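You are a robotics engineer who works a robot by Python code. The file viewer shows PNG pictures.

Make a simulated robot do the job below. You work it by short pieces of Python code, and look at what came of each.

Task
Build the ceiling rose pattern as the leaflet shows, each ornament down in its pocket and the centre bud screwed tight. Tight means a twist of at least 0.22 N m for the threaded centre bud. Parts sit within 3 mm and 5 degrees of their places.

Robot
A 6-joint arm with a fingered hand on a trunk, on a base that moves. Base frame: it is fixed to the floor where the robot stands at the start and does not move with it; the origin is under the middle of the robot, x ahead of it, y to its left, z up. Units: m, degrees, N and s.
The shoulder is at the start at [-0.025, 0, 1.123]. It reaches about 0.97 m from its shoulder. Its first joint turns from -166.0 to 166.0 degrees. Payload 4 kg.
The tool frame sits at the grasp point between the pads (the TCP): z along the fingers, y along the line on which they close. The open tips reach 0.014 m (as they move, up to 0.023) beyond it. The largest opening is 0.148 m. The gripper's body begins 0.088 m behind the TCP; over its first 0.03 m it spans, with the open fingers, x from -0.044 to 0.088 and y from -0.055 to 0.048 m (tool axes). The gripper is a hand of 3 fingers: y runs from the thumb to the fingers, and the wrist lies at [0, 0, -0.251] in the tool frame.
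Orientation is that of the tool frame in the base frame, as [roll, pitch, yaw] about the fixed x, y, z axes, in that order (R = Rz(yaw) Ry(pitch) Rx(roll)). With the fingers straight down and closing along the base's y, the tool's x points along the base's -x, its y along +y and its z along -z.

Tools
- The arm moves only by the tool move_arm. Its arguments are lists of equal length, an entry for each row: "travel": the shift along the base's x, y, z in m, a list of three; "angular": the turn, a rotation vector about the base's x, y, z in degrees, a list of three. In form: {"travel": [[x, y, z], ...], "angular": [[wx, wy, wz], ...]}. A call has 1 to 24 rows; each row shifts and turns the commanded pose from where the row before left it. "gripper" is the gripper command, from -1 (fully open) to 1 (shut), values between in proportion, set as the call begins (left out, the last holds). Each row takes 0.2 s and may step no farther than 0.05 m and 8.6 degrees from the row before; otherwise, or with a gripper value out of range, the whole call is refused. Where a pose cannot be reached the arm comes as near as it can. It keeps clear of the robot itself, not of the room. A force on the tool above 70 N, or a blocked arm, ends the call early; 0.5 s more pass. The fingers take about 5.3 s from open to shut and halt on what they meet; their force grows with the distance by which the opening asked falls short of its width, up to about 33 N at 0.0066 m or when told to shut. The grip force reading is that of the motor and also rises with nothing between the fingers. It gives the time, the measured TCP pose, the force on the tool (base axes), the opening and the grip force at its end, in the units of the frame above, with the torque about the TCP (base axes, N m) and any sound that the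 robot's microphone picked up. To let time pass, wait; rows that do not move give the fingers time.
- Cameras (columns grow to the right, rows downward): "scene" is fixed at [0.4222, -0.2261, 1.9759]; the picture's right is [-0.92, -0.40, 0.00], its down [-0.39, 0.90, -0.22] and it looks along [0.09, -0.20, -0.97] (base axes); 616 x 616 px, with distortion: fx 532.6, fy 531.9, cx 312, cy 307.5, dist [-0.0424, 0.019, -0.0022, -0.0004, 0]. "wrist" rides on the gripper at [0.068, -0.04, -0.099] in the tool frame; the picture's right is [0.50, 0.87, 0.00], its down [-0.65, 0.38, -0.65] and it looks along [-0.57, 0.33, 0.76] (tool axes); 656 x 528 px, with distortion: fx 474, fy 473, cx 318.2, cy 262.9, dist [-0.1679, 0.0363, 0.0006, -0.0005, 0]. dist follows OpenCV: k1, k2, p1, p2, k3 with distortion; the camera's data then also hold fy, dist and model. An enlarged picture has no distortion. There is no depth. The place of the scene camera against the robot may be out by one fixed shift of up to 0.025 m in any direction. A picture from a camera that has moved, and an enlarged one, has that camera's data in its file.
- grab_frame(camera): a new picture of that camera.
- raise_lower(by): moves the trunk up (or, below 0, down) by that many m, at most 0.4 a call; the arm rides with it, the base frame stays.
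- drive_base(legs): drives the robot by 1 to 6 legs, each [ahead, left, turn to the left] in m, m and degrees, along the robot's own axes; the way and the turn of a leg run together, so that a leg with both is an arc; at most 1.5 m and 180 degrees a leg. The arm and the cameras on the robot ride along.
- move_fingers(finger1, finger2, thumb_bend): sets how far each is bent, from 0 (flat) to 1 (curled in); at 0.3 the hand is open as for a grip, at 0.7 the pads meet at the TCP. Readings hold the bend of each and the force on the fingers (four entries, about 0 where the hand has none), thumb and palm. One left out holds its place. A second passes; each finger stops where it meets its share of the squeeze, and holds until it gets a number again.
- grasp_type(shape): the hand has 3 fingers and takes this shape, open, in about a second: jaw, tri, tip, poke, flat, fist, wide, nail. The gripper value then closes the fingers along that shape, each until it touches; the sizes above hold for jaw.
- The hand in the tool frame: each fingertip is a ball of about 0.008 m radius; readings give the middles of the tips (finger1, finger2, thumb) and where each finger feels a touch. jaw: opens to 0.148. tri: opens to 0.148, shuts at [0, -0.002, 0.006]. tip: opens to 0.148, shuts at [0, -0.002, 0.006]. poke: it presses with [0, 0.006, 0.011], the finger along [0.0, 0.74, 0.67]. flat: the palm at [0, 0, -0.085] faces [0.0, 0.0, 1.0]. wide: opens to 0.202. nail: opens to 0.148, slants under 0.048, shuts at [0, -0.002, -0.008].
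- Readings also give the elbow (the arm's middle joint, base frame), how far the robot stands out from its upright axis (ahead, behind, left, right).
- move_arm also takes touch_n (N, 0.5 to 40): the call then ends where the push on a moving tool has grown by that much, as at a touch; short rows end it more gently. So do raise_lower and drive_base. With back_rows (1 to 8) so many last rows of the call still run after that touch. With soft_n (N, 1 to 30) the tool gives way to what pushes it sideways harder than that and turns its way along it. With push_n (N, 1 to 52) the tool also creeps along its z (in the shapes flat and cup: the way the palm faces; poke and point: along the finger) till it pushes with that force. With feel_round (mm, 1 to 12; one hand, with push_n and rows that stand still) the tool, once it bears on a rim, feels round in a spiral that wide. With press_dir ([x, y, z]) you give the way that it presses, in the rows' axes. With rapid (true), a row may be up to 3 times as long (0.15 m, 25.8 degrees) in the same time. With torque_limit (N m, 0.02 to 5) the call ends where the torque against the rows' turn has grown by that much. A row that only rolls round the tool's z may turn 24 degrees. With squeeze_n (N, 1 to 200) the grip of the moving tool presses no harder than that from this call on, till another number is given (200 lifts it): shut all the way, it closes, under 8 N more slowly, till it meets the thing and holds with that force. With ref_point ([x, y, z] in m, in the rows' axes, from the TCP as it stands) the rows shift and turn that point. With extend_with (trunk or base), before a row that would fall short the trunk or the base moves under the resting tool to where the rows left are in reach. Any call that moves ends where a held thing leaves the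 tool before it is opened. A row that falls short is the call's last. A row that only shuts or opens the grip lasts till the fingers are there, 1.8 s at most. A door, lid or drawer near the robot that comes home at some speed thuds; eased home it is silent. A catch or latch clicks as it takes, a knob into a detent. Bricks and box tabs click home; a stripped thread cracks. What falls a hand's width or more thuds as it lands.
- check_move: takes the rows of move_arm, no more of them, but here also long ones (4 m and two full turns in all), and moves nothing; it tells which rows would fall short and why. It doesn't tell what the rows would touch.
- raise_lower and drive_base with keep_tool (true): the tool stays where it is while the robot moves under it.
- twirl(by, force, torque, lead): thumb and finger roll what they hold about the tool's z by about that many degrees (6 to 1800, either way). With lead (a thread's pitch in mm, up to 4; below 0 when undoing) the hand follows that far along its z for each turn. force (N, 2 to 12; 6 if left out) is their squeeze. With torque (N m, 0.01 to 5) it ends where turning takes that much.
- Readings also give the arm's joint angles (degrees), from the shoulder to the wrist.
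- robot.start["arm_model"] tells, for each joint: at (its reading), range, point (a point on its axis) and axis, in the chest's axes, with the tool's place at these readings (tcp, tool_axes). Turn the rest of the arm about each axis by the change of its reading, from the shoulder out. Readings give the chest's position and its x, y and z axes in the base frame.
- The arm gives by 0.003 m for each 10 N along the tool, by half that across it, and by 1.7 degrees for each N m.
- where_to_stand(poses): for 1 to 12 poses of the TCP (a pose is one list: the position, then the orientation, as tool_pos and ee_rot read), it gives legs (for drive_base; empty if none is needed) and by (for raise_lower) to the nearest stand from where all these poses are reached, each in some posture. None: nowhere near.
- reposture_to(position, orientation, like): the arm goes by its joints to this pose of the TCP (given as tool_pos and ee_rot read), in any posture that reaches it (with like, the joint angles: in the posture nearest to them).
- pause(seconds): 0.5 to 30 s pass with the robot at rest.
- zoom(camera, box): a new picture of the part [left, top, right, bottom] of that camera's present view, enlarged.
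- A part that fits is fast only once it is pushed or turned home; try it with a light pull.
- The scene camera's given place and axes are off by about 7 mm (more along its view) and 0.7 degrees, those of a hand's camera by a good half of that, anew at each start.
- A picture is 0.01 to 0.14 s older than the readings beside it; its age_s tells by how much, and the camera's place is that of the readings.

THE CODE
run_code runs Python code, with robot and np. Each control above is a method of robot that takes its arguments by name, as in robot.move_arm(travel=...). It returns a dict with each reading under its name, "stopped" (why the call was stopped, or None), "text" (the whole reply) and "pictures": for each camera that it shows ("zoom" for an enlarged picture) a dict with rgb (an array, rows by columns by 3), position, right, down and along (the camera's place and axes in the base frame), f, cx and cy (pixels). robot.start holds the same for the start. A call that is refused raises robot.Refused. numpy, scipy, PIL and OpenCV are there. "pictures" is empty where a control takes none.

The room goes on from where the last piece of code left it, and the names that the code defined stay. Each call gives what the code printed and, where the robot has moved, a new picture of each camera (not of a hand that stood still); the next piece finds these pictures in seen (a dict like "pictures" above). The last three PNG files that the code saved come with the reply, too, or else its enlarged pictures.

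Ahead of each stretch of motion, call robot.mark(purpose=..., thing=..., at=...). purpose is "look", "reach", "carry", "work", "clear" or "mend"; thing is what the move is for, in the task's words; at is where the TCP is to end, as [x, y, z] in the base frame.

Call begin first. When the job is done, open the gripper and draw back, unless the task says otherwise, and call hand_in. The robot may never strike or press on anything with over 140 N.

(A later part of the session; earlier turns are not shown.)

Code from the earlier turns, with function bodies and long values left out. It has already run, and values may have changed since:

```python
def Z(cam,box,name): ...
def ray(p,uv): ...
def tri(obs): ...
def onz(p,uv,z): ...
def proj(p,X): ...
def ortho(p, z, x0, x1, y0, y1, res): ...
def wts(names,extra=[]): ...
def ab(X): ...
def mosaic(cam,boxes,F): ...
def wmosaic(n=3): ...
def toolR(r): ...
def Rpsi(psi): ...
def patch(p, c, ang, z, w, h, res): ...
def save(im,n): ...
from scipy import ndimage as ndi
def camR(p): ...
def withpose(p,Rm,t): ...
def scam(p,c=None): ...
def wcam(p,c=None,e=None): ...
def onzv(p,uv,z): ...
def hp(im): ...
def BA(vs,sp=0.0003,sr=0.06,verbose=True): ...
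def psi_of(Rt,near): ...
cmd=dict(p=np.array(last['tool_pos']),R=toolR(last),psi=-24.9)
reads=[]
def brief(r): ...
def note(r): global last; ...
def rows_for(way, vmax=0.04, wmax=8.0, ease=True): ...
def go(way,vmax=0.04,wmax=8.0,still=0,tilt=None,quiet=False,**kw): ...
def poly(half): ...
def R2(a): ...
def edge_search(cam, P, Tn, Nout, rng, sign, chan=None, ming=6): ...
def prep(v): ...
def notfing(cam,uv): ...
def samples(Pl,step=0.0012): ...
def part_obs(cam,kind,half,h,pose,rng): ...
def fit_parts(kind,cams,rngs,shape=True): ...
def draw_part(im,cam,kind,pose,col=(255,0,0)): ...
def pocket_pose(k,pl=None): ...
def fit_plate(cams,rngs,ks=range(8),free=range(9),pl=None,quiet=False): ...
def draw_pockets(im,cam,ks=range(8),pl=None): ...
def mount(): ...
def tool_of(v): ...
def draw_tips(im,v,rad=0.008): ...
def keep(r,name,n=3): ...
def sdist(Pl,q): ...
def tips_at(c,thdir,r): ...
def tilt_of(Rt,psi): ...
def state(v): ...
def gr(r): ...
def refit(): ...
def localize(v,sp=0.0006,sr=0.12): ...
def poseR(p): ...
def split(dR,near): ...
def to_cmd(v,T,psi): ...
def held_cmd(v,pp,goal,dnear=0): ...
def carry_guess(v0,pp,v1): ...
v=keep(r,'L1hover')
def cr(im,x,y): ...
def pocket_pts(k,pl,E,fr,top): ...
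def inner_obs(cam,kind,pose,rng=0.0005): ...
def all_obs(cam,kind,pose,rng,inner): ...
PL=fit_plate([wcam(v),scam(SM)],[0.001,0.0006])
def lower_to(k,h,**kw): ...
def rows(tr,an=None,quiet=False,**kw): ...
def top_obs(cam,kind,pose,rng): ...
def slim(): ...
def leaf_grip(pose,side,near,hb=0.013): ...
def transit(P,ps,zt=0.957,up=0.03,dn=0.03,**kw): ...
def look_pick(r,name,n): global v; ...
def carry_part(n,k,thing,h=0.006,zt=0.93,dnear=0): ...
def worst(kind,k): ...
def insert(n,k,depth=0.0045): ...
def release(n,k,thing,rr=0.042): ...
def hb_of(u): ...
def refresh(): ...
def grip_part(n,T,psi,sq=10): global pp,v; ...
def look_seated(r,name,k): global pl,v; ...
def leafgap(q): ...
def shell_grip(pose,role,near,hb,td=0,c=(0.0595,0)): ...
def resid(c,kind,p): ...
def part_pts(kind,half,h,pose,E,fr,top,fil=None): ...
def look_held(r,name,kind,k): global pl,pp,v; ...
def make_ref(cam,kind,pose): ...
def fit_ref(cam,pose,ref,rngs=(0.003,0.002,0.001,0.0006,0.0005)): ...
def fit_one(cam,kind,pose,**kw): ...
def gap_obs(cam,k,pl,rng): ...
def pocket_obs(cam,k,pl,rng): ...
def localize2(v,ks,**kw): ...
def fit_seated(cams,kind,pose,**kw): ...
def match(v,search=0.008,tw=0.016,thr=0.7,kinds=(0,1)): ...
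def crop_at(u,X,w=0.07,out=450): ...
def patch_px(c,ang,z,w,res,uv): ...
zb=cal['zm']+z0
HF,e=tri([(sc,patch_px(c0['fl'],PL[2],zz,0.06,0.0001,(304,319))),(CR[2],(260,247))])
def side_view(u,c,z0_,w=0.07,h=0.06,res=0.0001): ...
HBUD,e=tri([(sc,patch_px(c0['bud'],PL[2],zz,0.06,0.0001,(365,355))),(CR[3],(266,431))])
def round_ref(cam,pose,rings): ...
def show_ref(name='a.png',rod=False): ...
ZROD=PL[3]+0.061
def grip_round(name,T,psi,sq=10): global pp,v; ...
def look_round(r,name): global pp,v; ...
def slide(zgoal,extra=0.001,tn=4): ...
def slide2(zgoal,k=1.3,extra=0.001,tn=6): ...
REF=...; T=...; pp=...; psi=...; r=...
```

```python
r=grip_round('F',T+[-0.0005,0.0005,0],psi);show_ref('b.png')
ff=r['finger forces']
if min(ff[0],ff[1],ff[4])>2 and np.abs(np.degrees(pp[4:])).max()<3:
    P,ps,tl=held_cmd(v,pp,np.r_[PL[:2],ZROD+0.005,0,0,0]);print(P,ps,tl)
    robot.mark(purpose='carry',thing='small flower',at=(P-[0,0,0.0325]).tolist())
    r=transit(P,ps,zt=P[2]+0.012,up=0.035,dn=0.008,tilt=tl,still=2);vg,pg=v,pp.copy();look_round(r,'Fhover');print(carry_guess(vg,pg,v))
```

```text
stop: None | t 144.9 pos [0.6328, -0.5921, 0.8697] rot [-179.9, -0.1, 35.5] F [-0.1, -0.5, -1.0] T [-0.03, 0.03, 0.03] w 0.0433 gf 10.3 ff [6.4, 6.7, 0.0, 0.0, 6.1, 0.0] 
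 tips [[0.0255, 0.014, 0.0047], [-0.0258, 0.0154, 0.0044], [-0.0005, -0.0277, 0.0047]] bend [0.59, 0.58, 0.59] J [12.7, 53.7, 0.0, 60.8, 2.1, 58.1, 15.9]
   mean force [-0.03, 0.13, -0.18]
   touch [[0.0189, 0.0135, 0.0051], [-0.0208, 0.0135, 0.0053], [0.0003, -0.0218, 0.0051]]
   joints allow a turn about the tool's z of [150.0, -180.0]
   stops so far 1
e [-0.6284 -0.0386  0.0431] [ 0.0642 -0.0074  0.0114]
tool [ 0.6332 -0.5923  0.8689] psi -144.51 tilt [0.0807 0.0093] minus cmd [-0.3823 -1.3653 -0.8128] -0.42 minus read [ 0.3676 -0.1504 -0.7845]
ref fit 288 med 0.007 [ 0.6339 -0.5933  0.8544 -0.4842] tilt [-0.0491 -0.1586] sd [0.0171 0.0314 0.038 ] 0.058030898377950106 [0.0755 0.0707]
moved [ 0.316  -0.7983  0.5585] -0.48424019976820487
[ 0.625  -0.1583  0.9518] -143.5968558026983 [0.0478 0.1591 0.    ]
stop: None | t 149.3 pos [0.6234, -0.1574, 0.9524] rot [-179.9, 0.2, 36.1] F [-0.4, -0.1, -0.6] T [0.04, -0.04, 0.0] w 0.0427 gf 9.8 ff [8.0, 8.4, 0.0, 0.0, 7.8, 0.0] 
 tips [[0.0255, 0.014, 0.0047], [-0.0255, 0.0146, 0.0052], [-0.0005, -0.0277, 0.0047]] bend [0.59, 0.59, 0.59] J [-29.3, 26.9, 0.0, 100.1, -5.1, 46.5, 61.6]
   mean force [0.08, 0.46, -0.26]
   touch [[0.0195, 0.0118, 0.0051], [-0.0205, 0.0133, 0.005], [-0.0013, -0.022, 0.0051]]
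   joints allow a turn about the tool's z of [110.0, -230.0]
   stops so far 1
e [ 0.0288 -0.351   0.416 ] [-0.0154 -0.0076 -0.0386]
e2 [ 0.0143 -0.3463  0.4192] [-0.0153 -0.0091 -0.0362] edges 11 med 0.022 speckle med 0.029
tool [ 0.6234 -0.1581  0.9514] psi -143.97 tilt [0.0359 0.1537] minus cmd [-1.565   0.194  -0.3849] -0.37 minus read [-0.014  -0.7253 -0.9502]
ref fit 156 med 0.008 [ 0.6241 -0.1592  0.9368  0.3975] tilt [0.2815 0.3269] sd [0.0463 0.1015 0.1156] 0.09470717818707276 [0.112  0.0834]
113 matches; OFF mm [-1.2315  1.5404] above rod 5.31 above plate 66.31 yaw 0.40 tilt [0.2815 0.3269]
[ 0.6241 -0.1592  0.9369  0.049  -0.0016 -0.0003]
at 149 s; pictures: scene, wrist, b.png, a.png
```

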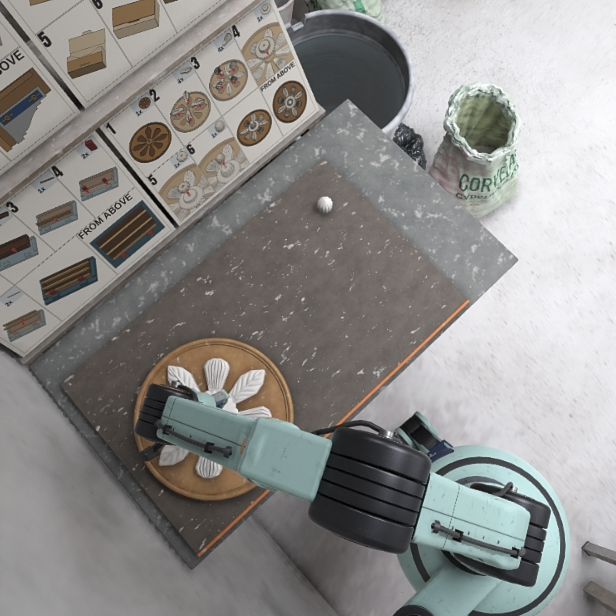

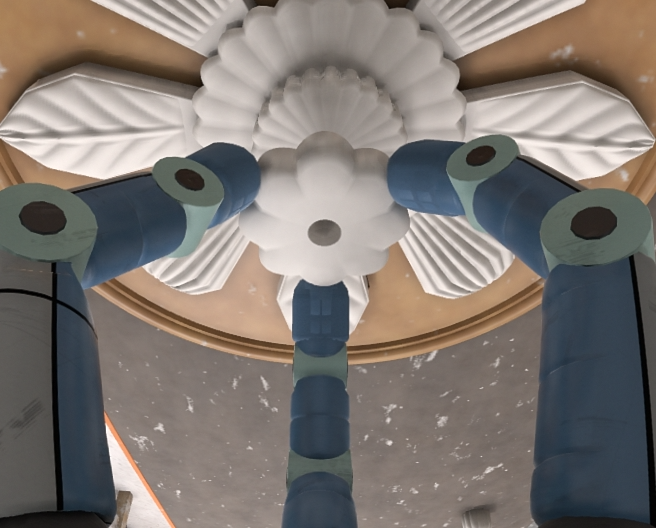

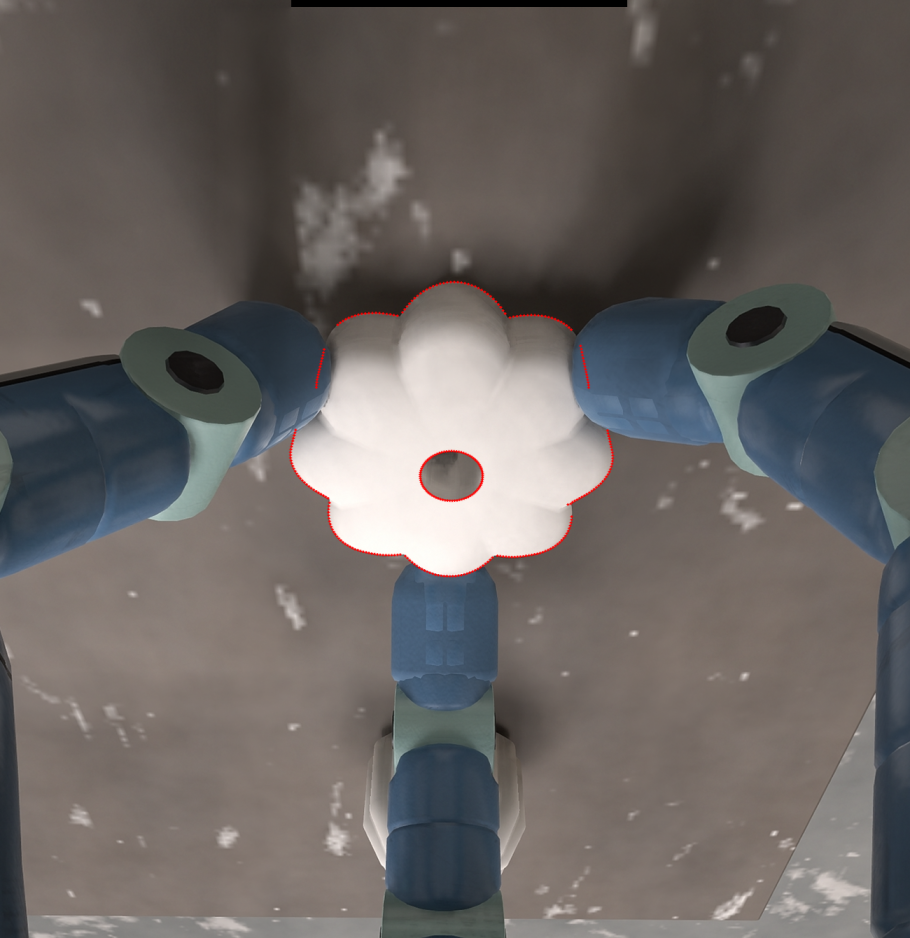

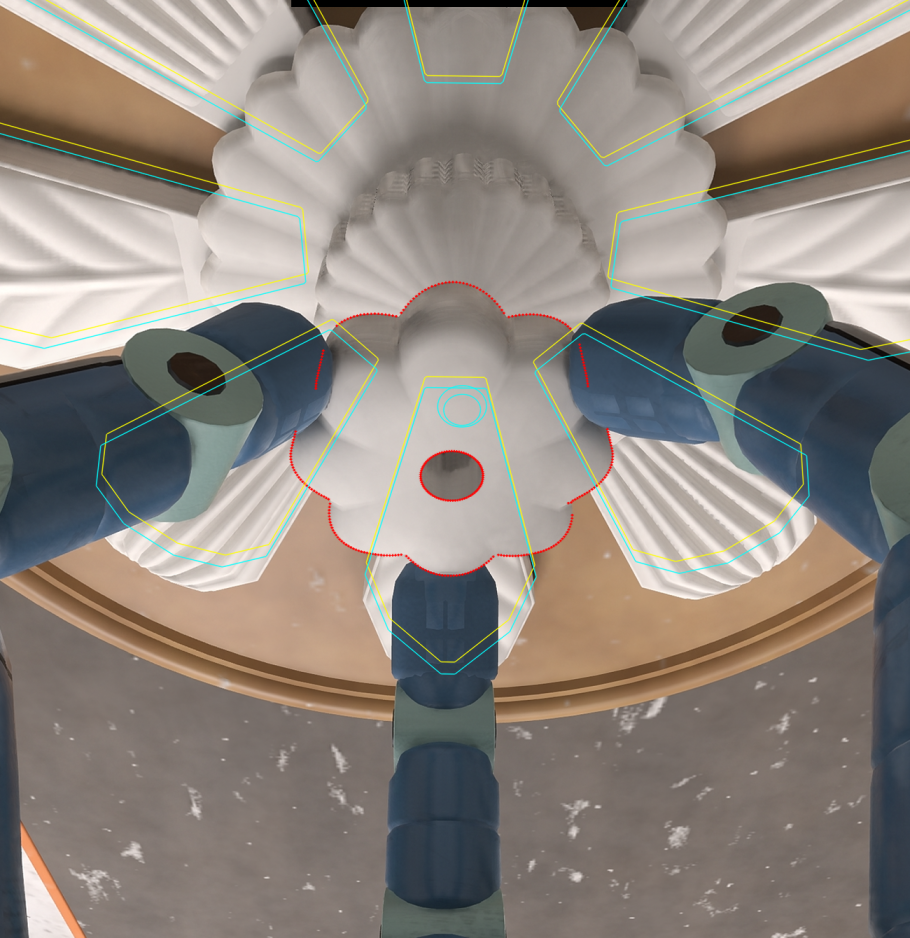

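```python
d=PL[:2]-pp[:2]
r=rows([[d[0],d[1],-(pp[2]-ZROD-0.0015)],[0,0,0],[0,0,0]],quiet=True);look_round(r,'Fm')
if np.linalg.norm(PL[:2]-pp[:2])<0.001:
    d=(PL[:2]-pp[:2])*0.8;tot=pp[2]-(PL[3]+0.0118+0.0218)+0.0015;rest=tot-0.0045-0.004
    r=rows([[d[0],d[1],-0.0005],[0,0,-0.0015],[0,0,-0.0025]]+[[0,0,-rest/6]]*6+[[0,0,-0.0017],[0,0,-0.0013],[0,0,-0.001]],touch_n=6);look_round(r,'Fin')
```

```text
e [ 0.6088 -1.4175  0.3977] [-0.0237  0.0001 -0.0596]
e2 [ 0.5844 -1.4042  0.4045] [-0.0238 -0.0025 -0.0552] edges 9 med 0.043 speckle med 0.024
tool [ 0.6245 -0.1602  0.9483] psi -143.99 tilt [0.0631 0.1602] minus cmd [-1.6942 -0.379   0.2688] -0.39 minus read [-0.8117 -0.2388  0.2896]
ref fit 156 med 0.007 [ 0.6251 -0.1613  0.9336  0.366 ] tilt [0.3026 0.329 ] sd [0.0475 0.102  0.1163] 0.09491942081199288 [0.1128 0.0864]
108 matches; OFF mm [-0.1531 -0.5577] above rod 2.14 above plate 63.14 yaw 0.37 tilt [0.3026 0.329 ]
stop: stopped in row 10: the force on the tool changed by as much as was asked; the commanded pose now lies on the row's line, as far along as the tool got | t 152.5 pos [0.6262, -0.1584, 0.9239] rot [-179.9, 0.2, 36.1] F [-0.1, -0.7, 1.9] T [0.02, 0.02, 0.04] w 0.0426 gf 9.7 ff [8.4, 8.8, 0.1, 0.0, 8.6, 0.0] 
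 tips [[0.0246, 0.0142, 0.0059], [-0.0259, 0.0151, 0.0051], [-0.0005, -0.0277, 0.0047]] bend [0.59, 0.59, 0.59] J [-28.9, 29.7, 0.0, 100.4, -5.3, 43.3, 61.5]
   touch [[0.0189, 0.0127, 0.0053], [-0.021, 0.0128, 0.0052], [-0.0004, -0.0215, 0.0047]]
   joints allow a turn about the tool's z of [110.0, -230.0]
   stops so far 1
   stopped in row 10 the force on the tool changed by as much as was asked; the commanded pose now lies on the row's line, as far along as the tool got
e [-0.6113 -0.4677 -0.444 ] [ 0.0248 -0.0011 -0.0558]
e2 [-0.6744 -0.4224 -0.4357] [ 0.0213 -0.0084 -0.0422] edges 27 med 0.011 speckle med 0.026
tool [ 0.6257 -0.16    0.9245] psi -143.97 tilt [0.0547 0.1296] minus cmd [-0.5228 -1.6355  0.5856] -0.07 minus read [-0.5228 -1.6355  0.5856]
ref fit 125 med 0.014 [ 0.6261 -0.1611  0.91    0.354 ] tilt [0.3604 0.4227] sd [0.0395 0.0652 0.0825] 0.1397761149109579 [0.1171 0.1306]
70 matches; OFF mm [ 0.8002 -0.411 ] above rod -21.46 above plate 39.54 yaw 0.35 tilt [0.3604 0.4227]
at 153 s; pictures: scene, wrist, a.png
```

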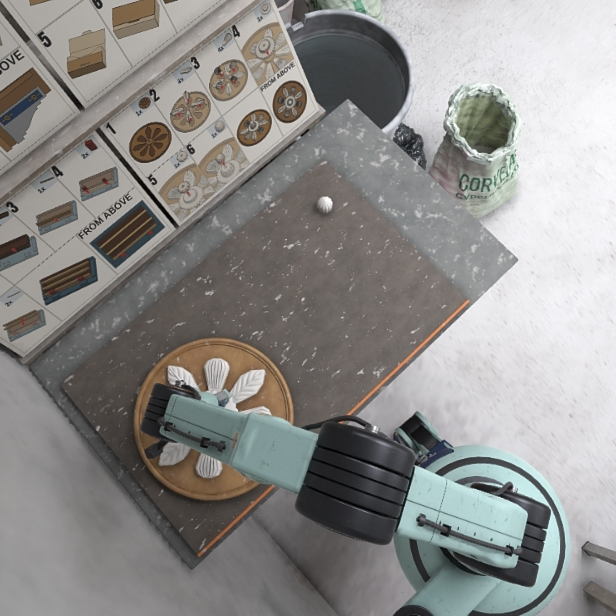

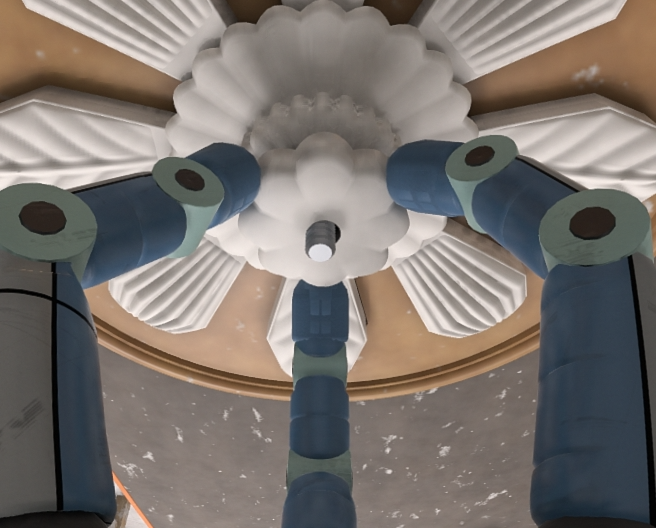

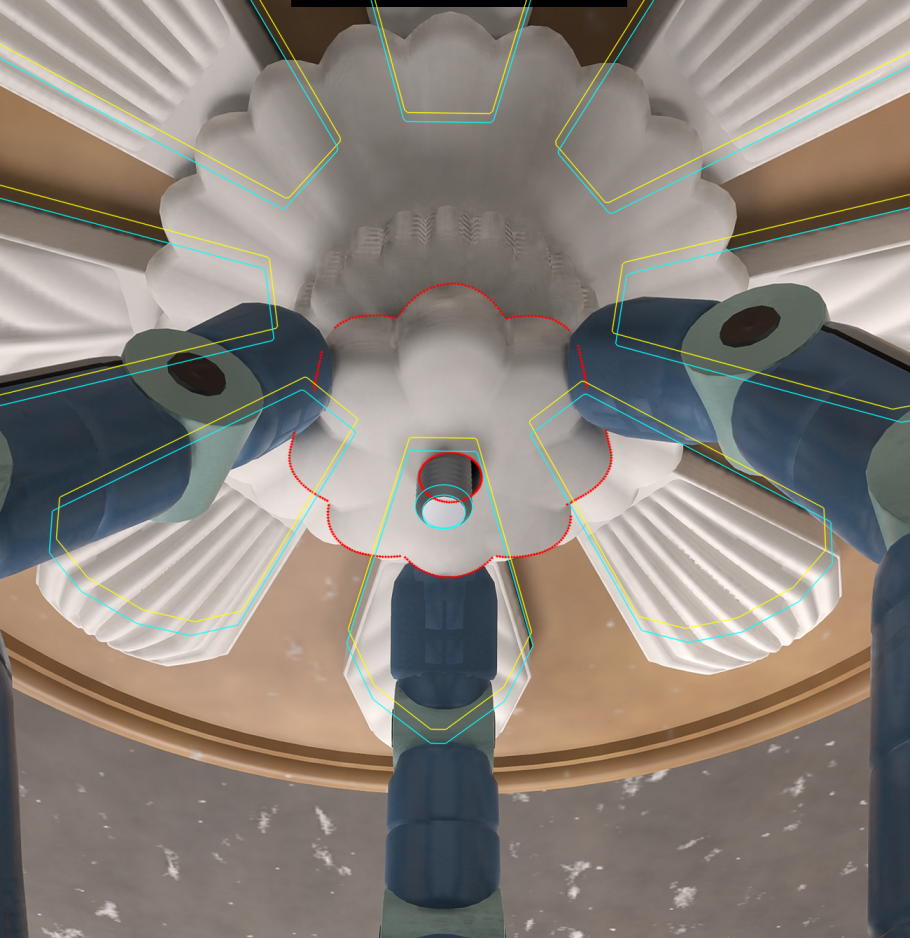

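```python
d=(PL[:2]-pp[:2])*1.0
r=rows([[d[0],d[1],0.0002],[0,0,-0.0005],[0,0,-0.002],[0,0,-0.002],[0,0,-0.0017],[0,0,-0.001]],touch_n=6);look_round(r,'Fin2')
```

```text
stop: None | t 154.0 pos [0.6248, -0.1603, 0.9175] rot [-179.8, 0.2, 36.0] F [-0.3, -0.4, 2.1] T [-0.01, 0.03, 0.0] w 0.0436 gf 9.9 ff [8.8, 9.6, 0.1, 0.1, 7.9, 0.0] 
 tips [[0.0252, 0.0133, 0.0048], [-0.025, 0.015, 0.0046], [-0.0005, -0.0277, 0.0047]] bend [0.59, 0.59, 0.59] J [-28.8, 30.3, 0.0, 100.7, -5.3, 42.5, 61.6]
   touch [[0.0189, 0.013, 0.0048], [-0.0204, 0.0128, 0.0049], [0.0002, -0.022, 0.0051]]
   joints allow a turn about the tool's z of [110.0, -230.0]
   stops so far 1
e [ 0.4996 -1.1429  0.5164] [-0.0548 -0.0008  0.0074]
e2 [ 0.4618 -1.1172  0.5174] [-0.0576 -0.0052  0.0155] edges 30 med 0.029 speckle med 0.032
tool [ 0.625  -0.1604  0.9183] psi -143.98 tilt [0.0858 0.1578] minus cmd [-0.4136 -2.4198  1.4078] -0.08 minus read [ 0.1862 -0.1088  0.8078]
ref fit 68 med 0.010 [ 0.6257 -0.1614  0.9043  0.2883] tilt [-0.3436 -0.0482] sd [0.0825 0.0804 0.1864] 0.28520888403461436 [0.3248 0.4179]
57 matches; OFF mm [ 0.4086 -0.6909] above rod -27.18 above plate 33.82 yaw 0.29 tilt [-0.3436 -0.0482]
at 154 s; pictures: scene, wrist, a.png
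```

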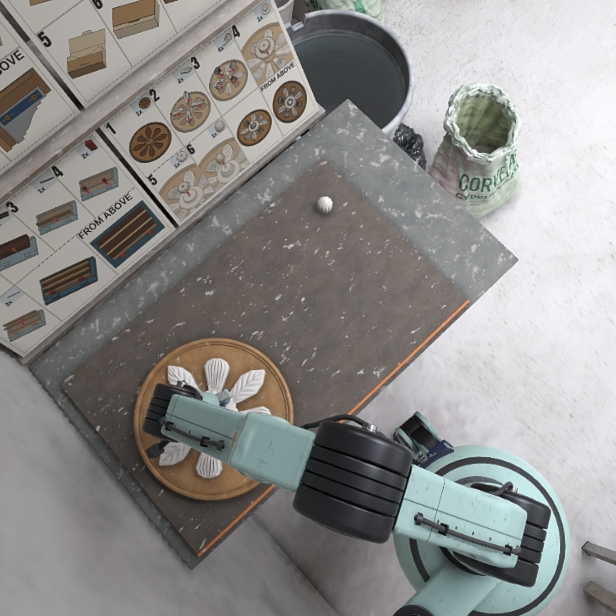

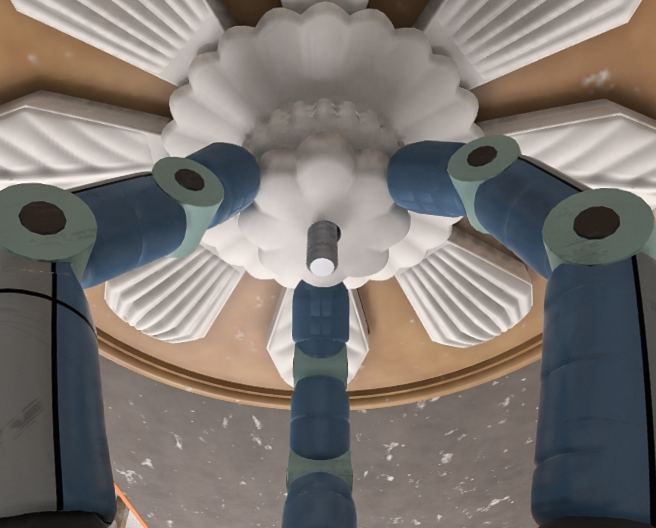

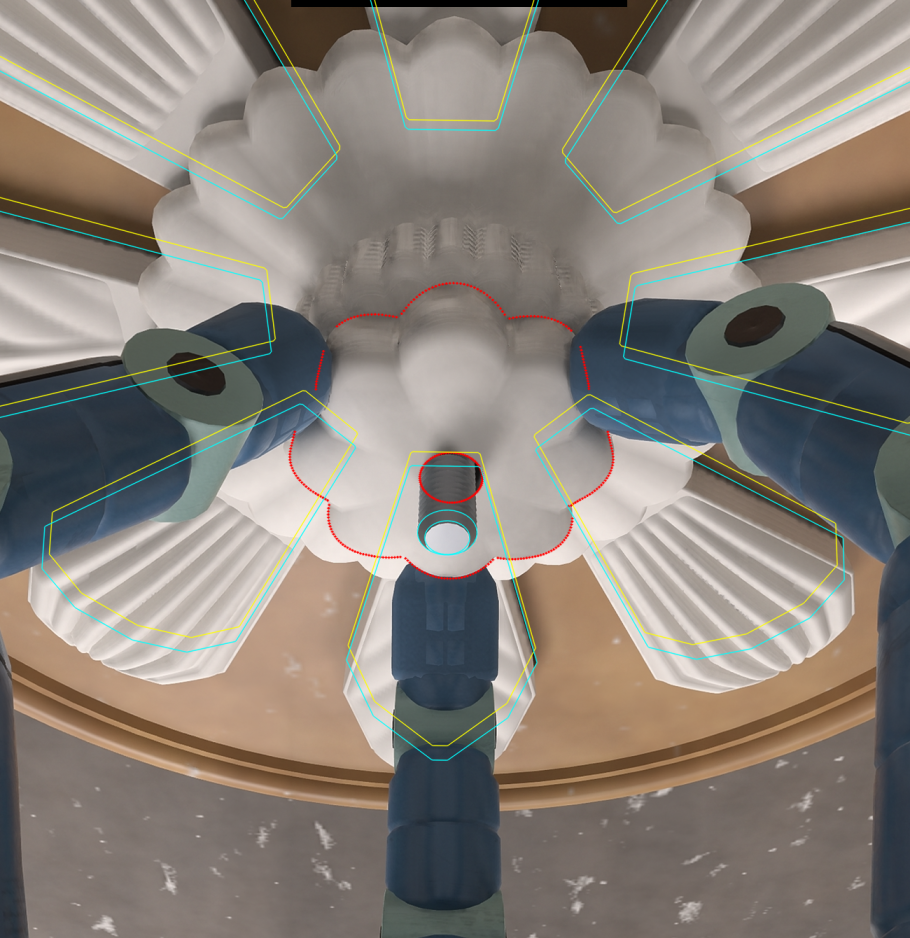

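```python
robot.mark(purpose='clear',thing='small flower',at=(cmd['p']+[0,0,0.04]).tolist())
r=rows([[0,0,0],[0,0,0],[0,0,0.001],[0,0,0.006],[0,0,0.014],[0,0,0.014],[0,0,0.007]],gripper=gr(0.045));REF_F=REF;pp_F=pp.copy()
robot.mark(purpose='reach',thing='centre bud',at=[float(HBUD[0]),float(HBUD[1]),float(zb+0.0185)])
r=note(robot.grasp_type(shape='tip'));brief(r)
v=keep(r,'Frel');match(v,0.005,thr=0.75);localize(v,0.001,0.1);state(v);pp=fit_one(wcam(v),None,pp_F);show_ref('b.png');print(pp-pp_F)
print(mount()[0],mount()[1].as_euler('xyz',degrees=True),len(reads))
T=np.r_[HBUD[:2],zb+0.0185];psi=-24.3;P,ps,tl=to_cmd(v,T,psi);print(T,P,ps,tl)
p0=cmd['p'].copy();s0=cmd['psi']
r=go([(np.r_[(p0+0.94*(P-p0))[:2],0.94],s0+(ps-s0)*0.92),(P+[0,0,0.04],ps),(P+[0,0,0.003],ps)],vmax=0.03,tilt=tl,still=1,gripper=gr(0.034));look_pick(r,'Blo',None);print(T,psi)
```

```text
stop: None | t 156.6 pos [0.6251, -0.1594, 0.9581] rot [-179.9, 0.1, 36.1] F [0.1, 0.8, 0.8] T [0.0, -0.02, -0.03] w 0.0744 gf 0.1 ff [0.0, 0.1, 0.0, 0.1, 0.0, 0.1] 
 tips [[0.0396, 0.022, 0.0055], [-0.0386, 0.0227, 0.0053], [-0.0004, -0.0449, 0.0047]] bend [0.5, 0.5, 0.5] J [-29.2, 26.4, 0.0, 99.5, -5.0, 47.6, 61.3]
   joints allow a turn about the tool's z of [110.0, -230.0]
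   stops so far 1
stop: None | t 157.5 pos [0.6254, -0.1599, 0.9591] rot [-179.8, 0.2, 36.1] F [-0.1, 0.2, 1.1] T [0.02, -0.03, 0.01] w 0.1407 gf 0.0 ff [0.1, 0.0, 0.0, 0.1, 0.0, 0.0] 
 tips [[0.0701, 0.0397, 0.0067], [-0.0712, 0.041, 0.0061], [0.0004, -0.0802, 0.0069]] bend [0.31, 0.3, 0.32] J [-29.2, 26.5, 0.0, 99.5, -5.0, 47.6, 61.3]
   stops so far 1
e [-0.2422 -0.1817  0.5303] [-0.0042  0.0102  0.0441]
tool [ 0.6254 -0.1598  0.9586] psi -143.97 tilt [0.066  0.1493] minus cmd [ 0.0062 -1.8068 -0.2878] -0.07 minus read [ 0.0059  0.1042 -0.4878]
ref fit 95 med 0.016 [ 0.6257 -0.1615  0.9043  0.3834] tilt [-1.0708  0.0067] sd [0.0575 0.077  0.1915] 0.22929998868158125 [0.2529 0.2529]
[-0.     -0.0001  0.      0.0951 -0.0127  0.001 ]
[ 0.0687 -0.039  -0.0995] [-40.8179   0.0107  59.9692] 72
[ 0.5966 -0.6745  0.8723] [ 0.5966 -0.6727  0.8726] -24.23412544186776 [0.1624 0.0165 0.    ]
stop: None | t 162.1 pos [0.5963, -0.6743, 0.8754] rot [-179.8, -0.4, 155.8] F [-0.4, -0.9, -0.6] T [0.01, 0.0, 0.03] w 0.0521 gf 0.0 ff [0.1, 0.0, 0.1, 0.0, 0.0, 0.0] 
 tips [[0.0294, 0.0175, 0.0055], [-0.0286, 0.0166, 0.0062], [0.0008, -0.0336, 0.0055]] bend [0.56, 0.56, 0.56] J [20.0, 59.0, 0.0, 49.0, 2.7, 65.0, -111.8]
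   joints allow a turn about the tool's z of [280.0, -60.0]
   stops so far 1
e [0.7536 0.0056 0.5436] [ 0.0987 -0.0429  0.0532]
33
tool [ 0.597  -0.6742  0.8756] psi -24.24 tilt [0.0863 0.2786] minus cmd [ 0.4219 -1.4559  0.0136] -0.00 minus read [0.7381 0.126  0.2006]
[ 0.5966 -0.6745  0.8723] -24.3
at 162 s; pictures: scene, wrist, b.png, a.png
```

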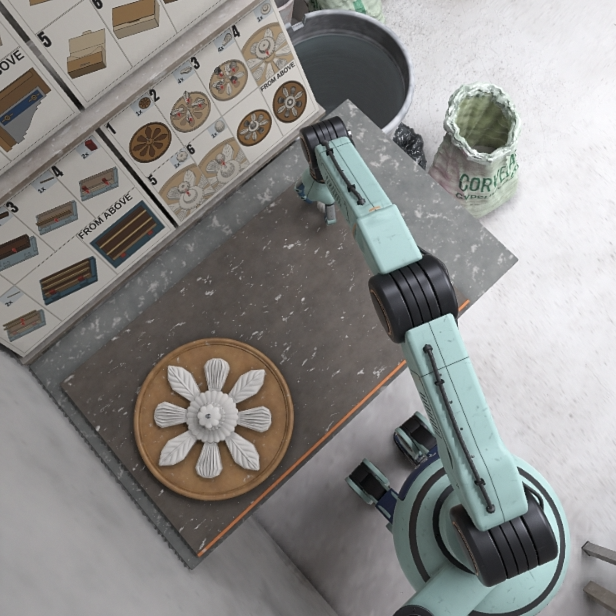

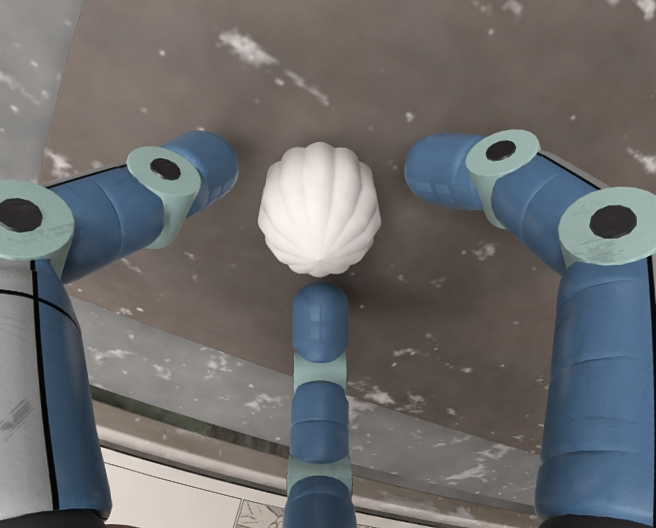

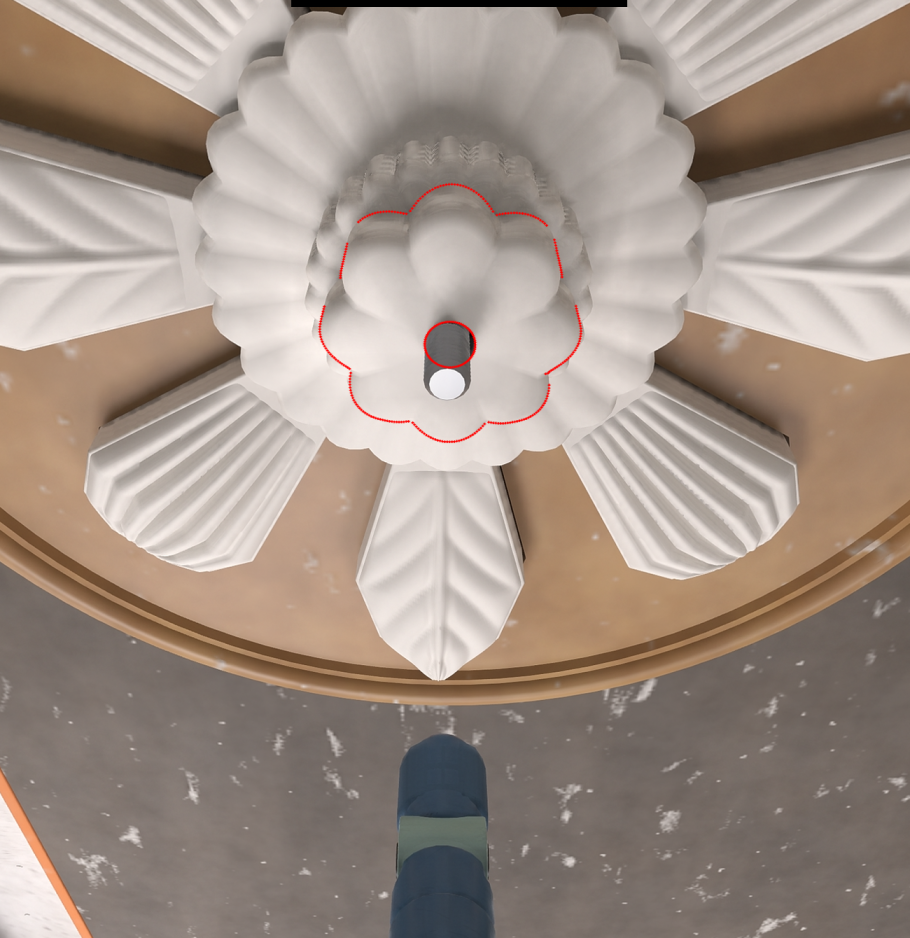

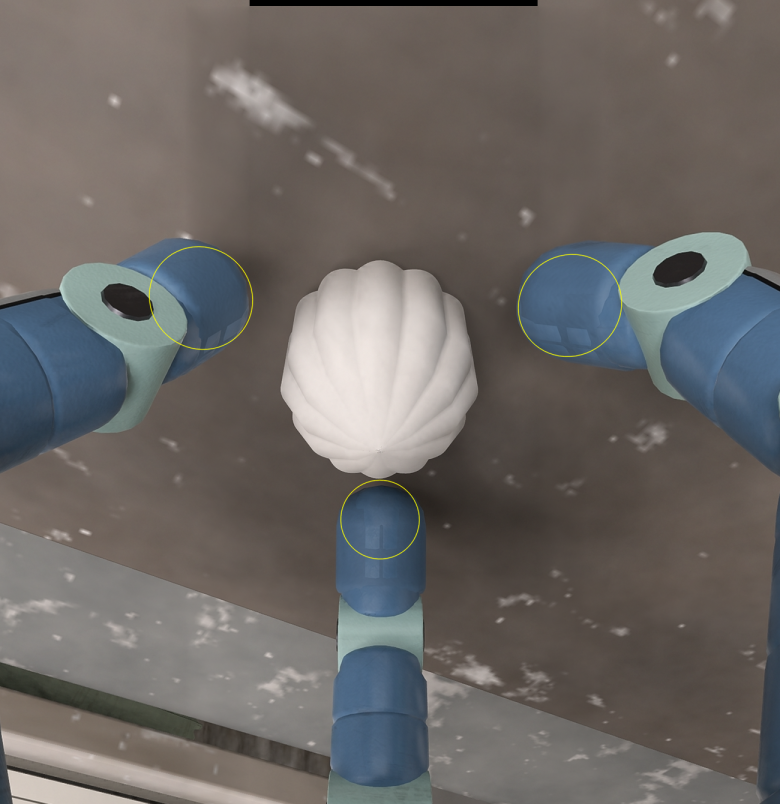

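```python
def bud_ref(cam,pose):
    ctr=proj(cam,pose[:3]+[0,0,0.016])[0];th=np.linspace(0,2*np.pi,240,endpoint=False);dirs=np.c_[np.cos(th),np.sin(th)];s=np.arange(120,230,0.5)
    Q=ctr+dirs[:,None]*s[None,:,None];pr=ndi.map_coordinates(cam['g'],[Q[...,1],Q[...,0]],order=1);g_=ndi.gaussian_filter1d(pr,2,axis=1,order=1)
    uv=ctr+dirs*s[g_.argmin(1)][:,None]
    zs=np.arange(0.0005,0.0336,0.0002);rz=np.interp(zs,[0,0.018,0.027,0.033,0.0337],[0.0167,0.0167,0.0125,0.004,0])
    Z_=np.array([zs[np.argmin(np.linalg.norm(onzv(cam,np.tile(q,(len(zs),1)),pose[2]+zs)[:,:2]-pose[:2],axis=1)-rz)] for q in uv])
    X=onzv(cam,uv,pose[2]+Z_);t2=np.roll(uv,-1,0)-np.roll(uv,1,0);t2/=np.linalg.norm(t2,axis=1,keepdims=True)
    Tn=t2[:,:1]*cam['right']+t2[:,1:]*cam['down'];N=dirs[:,:1]*cam['right']+dirs[:,1:]*cam['down']
    uv2,n,ok,_=edge_search(cam,X,Tn,N,0.0004,-1);X=onzv(cam,uv2,pose[2]+Z_)
    return X[ok]-pose[:3],Tn[ok],N[ok]
pp=np.r_[HBUD[:2],zb,0,0,0];REF=bud_ref(wcam(v),pp)
rt=wcam(v)['right'];m=REF[0][:,2]<0.002;print(len(REF[0]),'lateral extent',(REF[0]@rt).min(),(REF[0]@rt).max(),'base radius',np.linalg.norm(REF[0][m,:2],axis=1).max(),'apex px',(proj(wcam(v),HBUD)[0]-[350,60])*0.6)
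r=grip_round('B',T,psi);show_ref('b.png')
ff=r['finger forces']
if min(ff[0],ff[1],ff[4])>2 and np.abs(np.degrees(pp[4:])).max()<3:
    P,ps,tl=held_cmd(v,pp,np.r_[PL[:2],ZROD+0.005,pp[3],0,0]);print(P,ps,tl)
    robot.mark(purpose='carry',thing='centre bud',at=(P-[0,0,0.007]).tolist())
    r=transit(P,ps,zt=P[2]+0.012,up=0.035,dn=0.008,tilt=tl,still=2);vg,pg=v,pp.copy();look_round(r,'Bhover');print(carry_guess(vg,pg,v))
```

```text
240 lateral extent -0.017025545213031564 0.016910072364378907 base radius 0.0167530552819046 apex px [378.9285 450.7554]
stop: None | t 163.6 pos [0.5948, -0.6746, 0.8734] rot [-179.9, -0.2, 155.7] F [-0.1, -0.4, 0.5] T [0.03, 0.01, 0.0] w 0.0322 gf 10.2 ff [6.3, 6.7, 0.0, 0.1, 6.5, 0.1] 
 tips [[0.0199, 0.0112, 0.0048], [-0.0184, 0.0098, 0.0052], [0.0002, -0.0245, 0.0054]] bend [0.62, 0.63, 0.61] J [20.1, 59.1, 0.0, 49.3, 2.8, 64.5, -111.8]
   mean force [0.1, -0.13, 0.1]
   touch [[0.016, 0.0066, 0.0053], [-0.0126, 0.0072, 0.0062], [0.0005, -0.0184, 0.004]]
   joints allow a turn about the tool's z of [280.0, -60.0]
   stops so far 1
e [ 0.0743 -0.2285 -0.1976] [-0.0371  0.0026  0.1012]
tool [ 0.5958 -0.6749  0.8725] psi -24.29 tilt [0.0366 0.2442] minus cmd [-0.4019 -1.8309  0.2032] 0.01 minus read [ 0.9986 -0.2999 -0.9112]
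ref fit 139 med 0.008 [ 0.5938 -0.6752  0.8543  0.7766] tilt [ 0.2537 -0.7126] sd [0.0313 0.032  0.0739] 0.13973012311367217 [0.1296 0.1984]
moved [-2.7747 -0.6697  0.5023] 0.776632622519968
[ 0.6279 -0.1585  0.9544] -24.298438982180375 [-0.2537  0.7126 -0.    ]
stop: None | t 168.4 pos [0.6265, -0.1587, 0.9547] rot [-179.6, -0.6, 155.8] F [-0.1, 0.2, -0.5] T [0.0, 0.0, -0.01] w 0.0321 gf 10.5 ff [9.0, 8.1, 0.0, 0.1, 9.4, 0.0] 
 tips [[0.0199, 0.0112, 0.0048], [-0.017, 0.0105, 0.0062], [-0.0007, -0.0227, 0.0054]] bend [0.62, 0.64, 0.61] J [-29.2, 27.3, 0.0, 98.7, -5.1, 48.2, -58.3]
   mean force [-0.26, 0.06, -0.34]
   touch [[0.0156, 0.0069, 0.0049], [-0.0128, 0.0072, 0.0058], [0.0015, -0.0181, 0.0042]]
   joints allow a turn about the tool's z of [230.0, -110.0]
   stops so far 1
e [1.0264 0.5916 1.4015] [-0.0017 -0.057   0.0482]
e2 [1.0242 0.5902 1.4044] [-0.0015 -0.0567  0.0483] edges 6 med 0.007 speckle med 0.030
tool [ 0.6273 -0.1597  0.955 ] psi -24.25 tilt [-0.0697  0.8158] minus cmd [-0.532  -1.1432  0.611 ] 0.05 minus read [ 0.8325 -0.9682  0.3291]
ref fit 20 med 0.007 [ 0.6249 -0.16    0.9372  1.0891] tilt [ 0.3784 -0.0119] sd [0.4823 0.3285 0.3245] 1.1148268130104098 [0.903  0.9531]
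64 matches; OFF mm [-0.4321  0.6901] above rod 5.71 above plate 66.71 yaw 1.09 tilt [ 0.3784 -0.0119]
[ 0.6252 -0.16    0.9368  0.8248  0.0026 -0.0024]
at 168 s; pictures: scene, wrist, b.png, a.png
```

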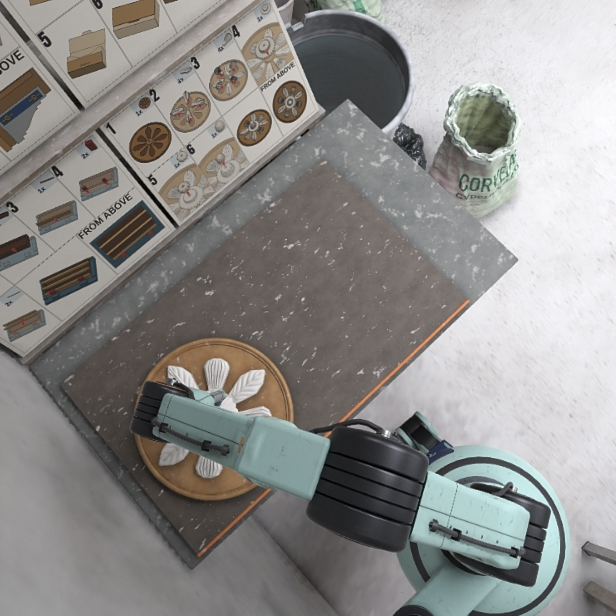

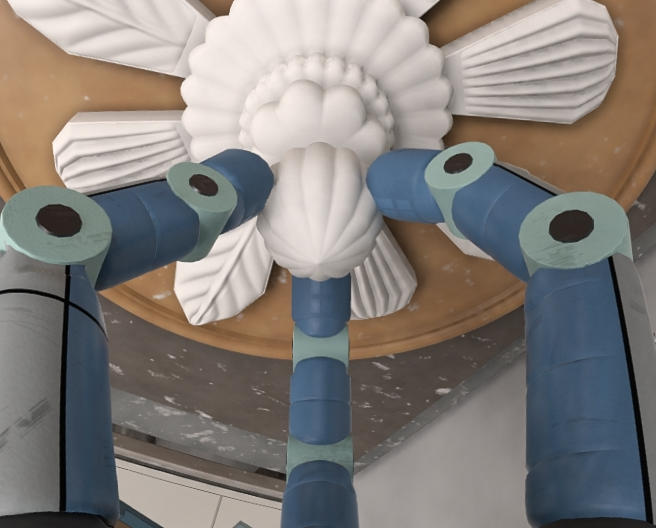

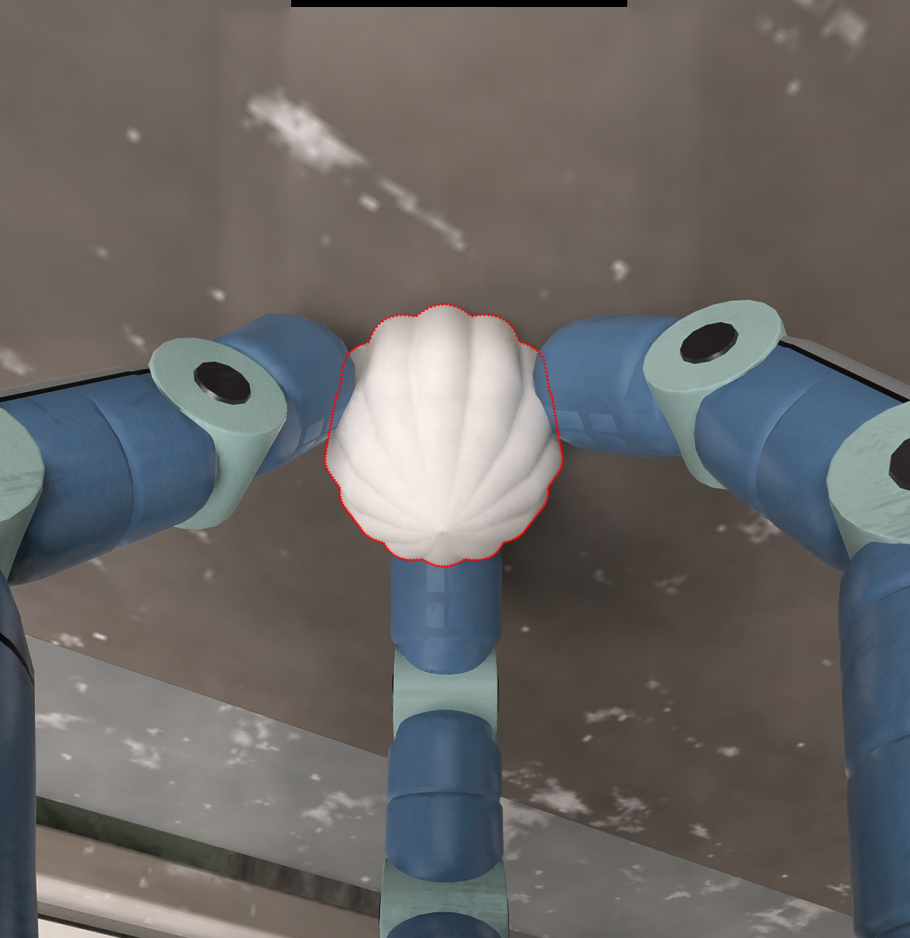

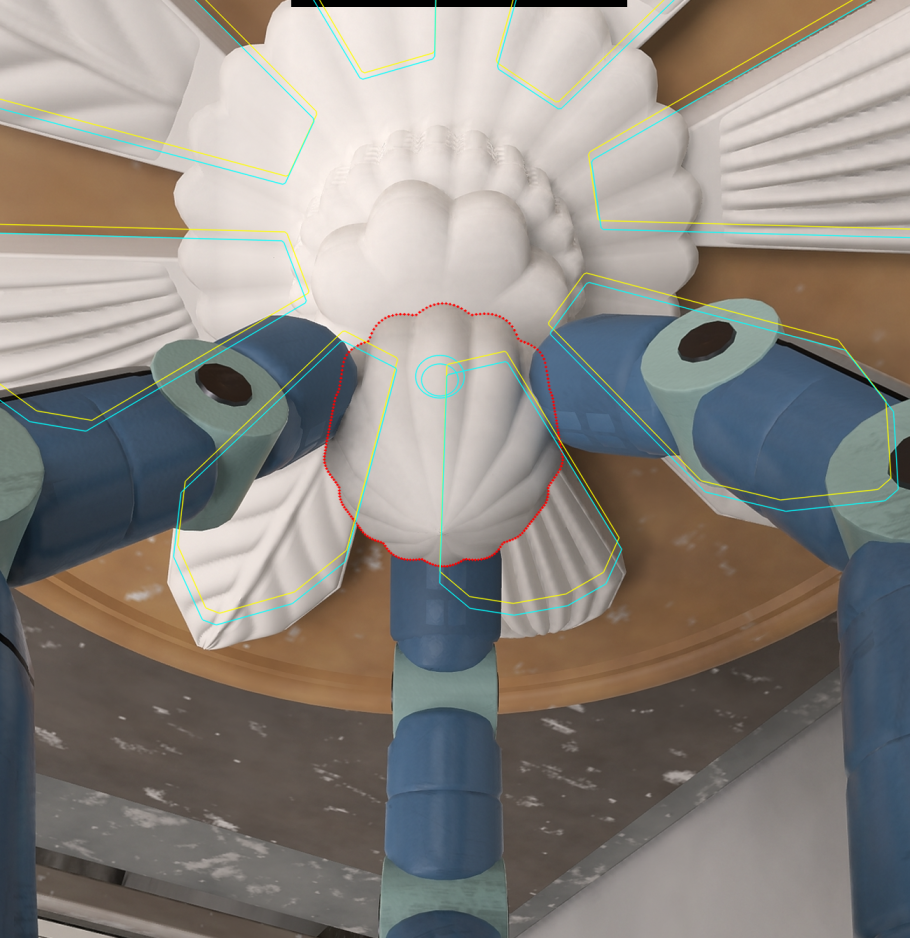

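```python
pp=carry_guess(vg,pg,v)
def look_bud(r,name,fit=False):
    global v,pp
    v=keep(r,name);n=match(v,0.005,thr=0.75);localize(v,0.001,0.1);localize2(v,None);state(v)
    pp=carry_guess(vg,pg,v)
    print(n,'matches; (as gripped) OFF mm',(pp[:2]-PL[:2])*1e3,'above rod %.2f'%((pp[2]-ZROD)*1e3),'yaw %.2f'%pp[3],'tilt',np.degrees(pp[4:]));show_ref();slim()
d=PL[:2]-pp[:2]
r=rows([[d[0],d[1]*0.8,-0.003],[0,0,-0.001],[0,0,0],[0,0,0]],quiet=True);look_bud(r,'Bm')
d=(PL[:2]-pp[:2])*0.8
if np.linalg.norm(d)<0.001:
    r=rows([[d[0],d[1],-0.0003]]+[[0,0,-0.001]]*9,touch_n=3);look_bud(r,'Btouch')
```

```text
e [ 1.7956 -0.3001  0.6992] [-0.0496  0.044  -0.0365]
e2 [ 1.7884 -0.3068  0.7061] [-0.0485  0.0445 -0.0356] edges 6 med 0.014 speckle med 0.031
tool [ 0.6272 -0.1602  0.951 ] psi -24.25 tilt [-0.0385  0.8107] minus cmd [-0.7745 -1.1331  0.5659] 0.04 minus read [ 1.1785 -0.0276  0.684 ]
61 matches; (as gripped) OFF mm [-0.2493  0.167 ] above rod 1.34 yaw 0.82 tilt [ 0.1816 -0.1431]
stop: stopped in row 10: the force on the tool changed by as much as was asked; the commanded pose now lies on the row's line, as far along as the tool got | t 171.9 pos [0.6271, -0.1611, 0.9408] rot [-179.6, -0.6, 155.8] F [0.3, 1.0, -1.4] T [0.01, 0.02, 0.01] w 0.0301 gf 10.5 ff [9.4, 7.7, 0.0, 0.1, 8.8, 0.0] 
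 tips [[0.0201, 0.0121, 0.0062], [-0.0177, 0.0102, 0.0063], [-0.0007, -0.0227, 0.0054]] bend [0.62, 0.63, 0.61] J [-29.0, 28.6, 0.0, 99.1, -5.1, 46.5, -58.4]
   touch [[0.0158, 0.0081, 0.0052], [-0.0127, 0.0074, 0.0068], [0.0014, -0.0178, 0.005]]
   joints allow a turn about the tool's z of [230.0, -110.0]
   stops so far 1
   stopped in row 10 the force on the tool changed by as much as was asked; the commanded pose now lies on the row's line, as far along as the tool got
e [0.5146 0.3412 0.3903] [ 0.0114 -0.0862  0.1526]
e2 [0.4947 0.3305 0.4121] [ 0.0123 -0.0842  0.1537] edges 7 med 0.027 speckle med 0.027
tool [ 0.6278 -0.1607  0.9416] psi -24.25 tilt [-0.0408  0.7918] minus cmd [0.7084 0.4399 0.8256] -0.05 minus read [0.7084 0.4399 0.8256]
54 matches; (as gripped) OFF mm [ 0.3888 -0.2645] above rod -8.01 yaw 0.81 tilt [ 0.1801 -0.1598]
at 172 s; pictures: scene, wrist, a.png
```

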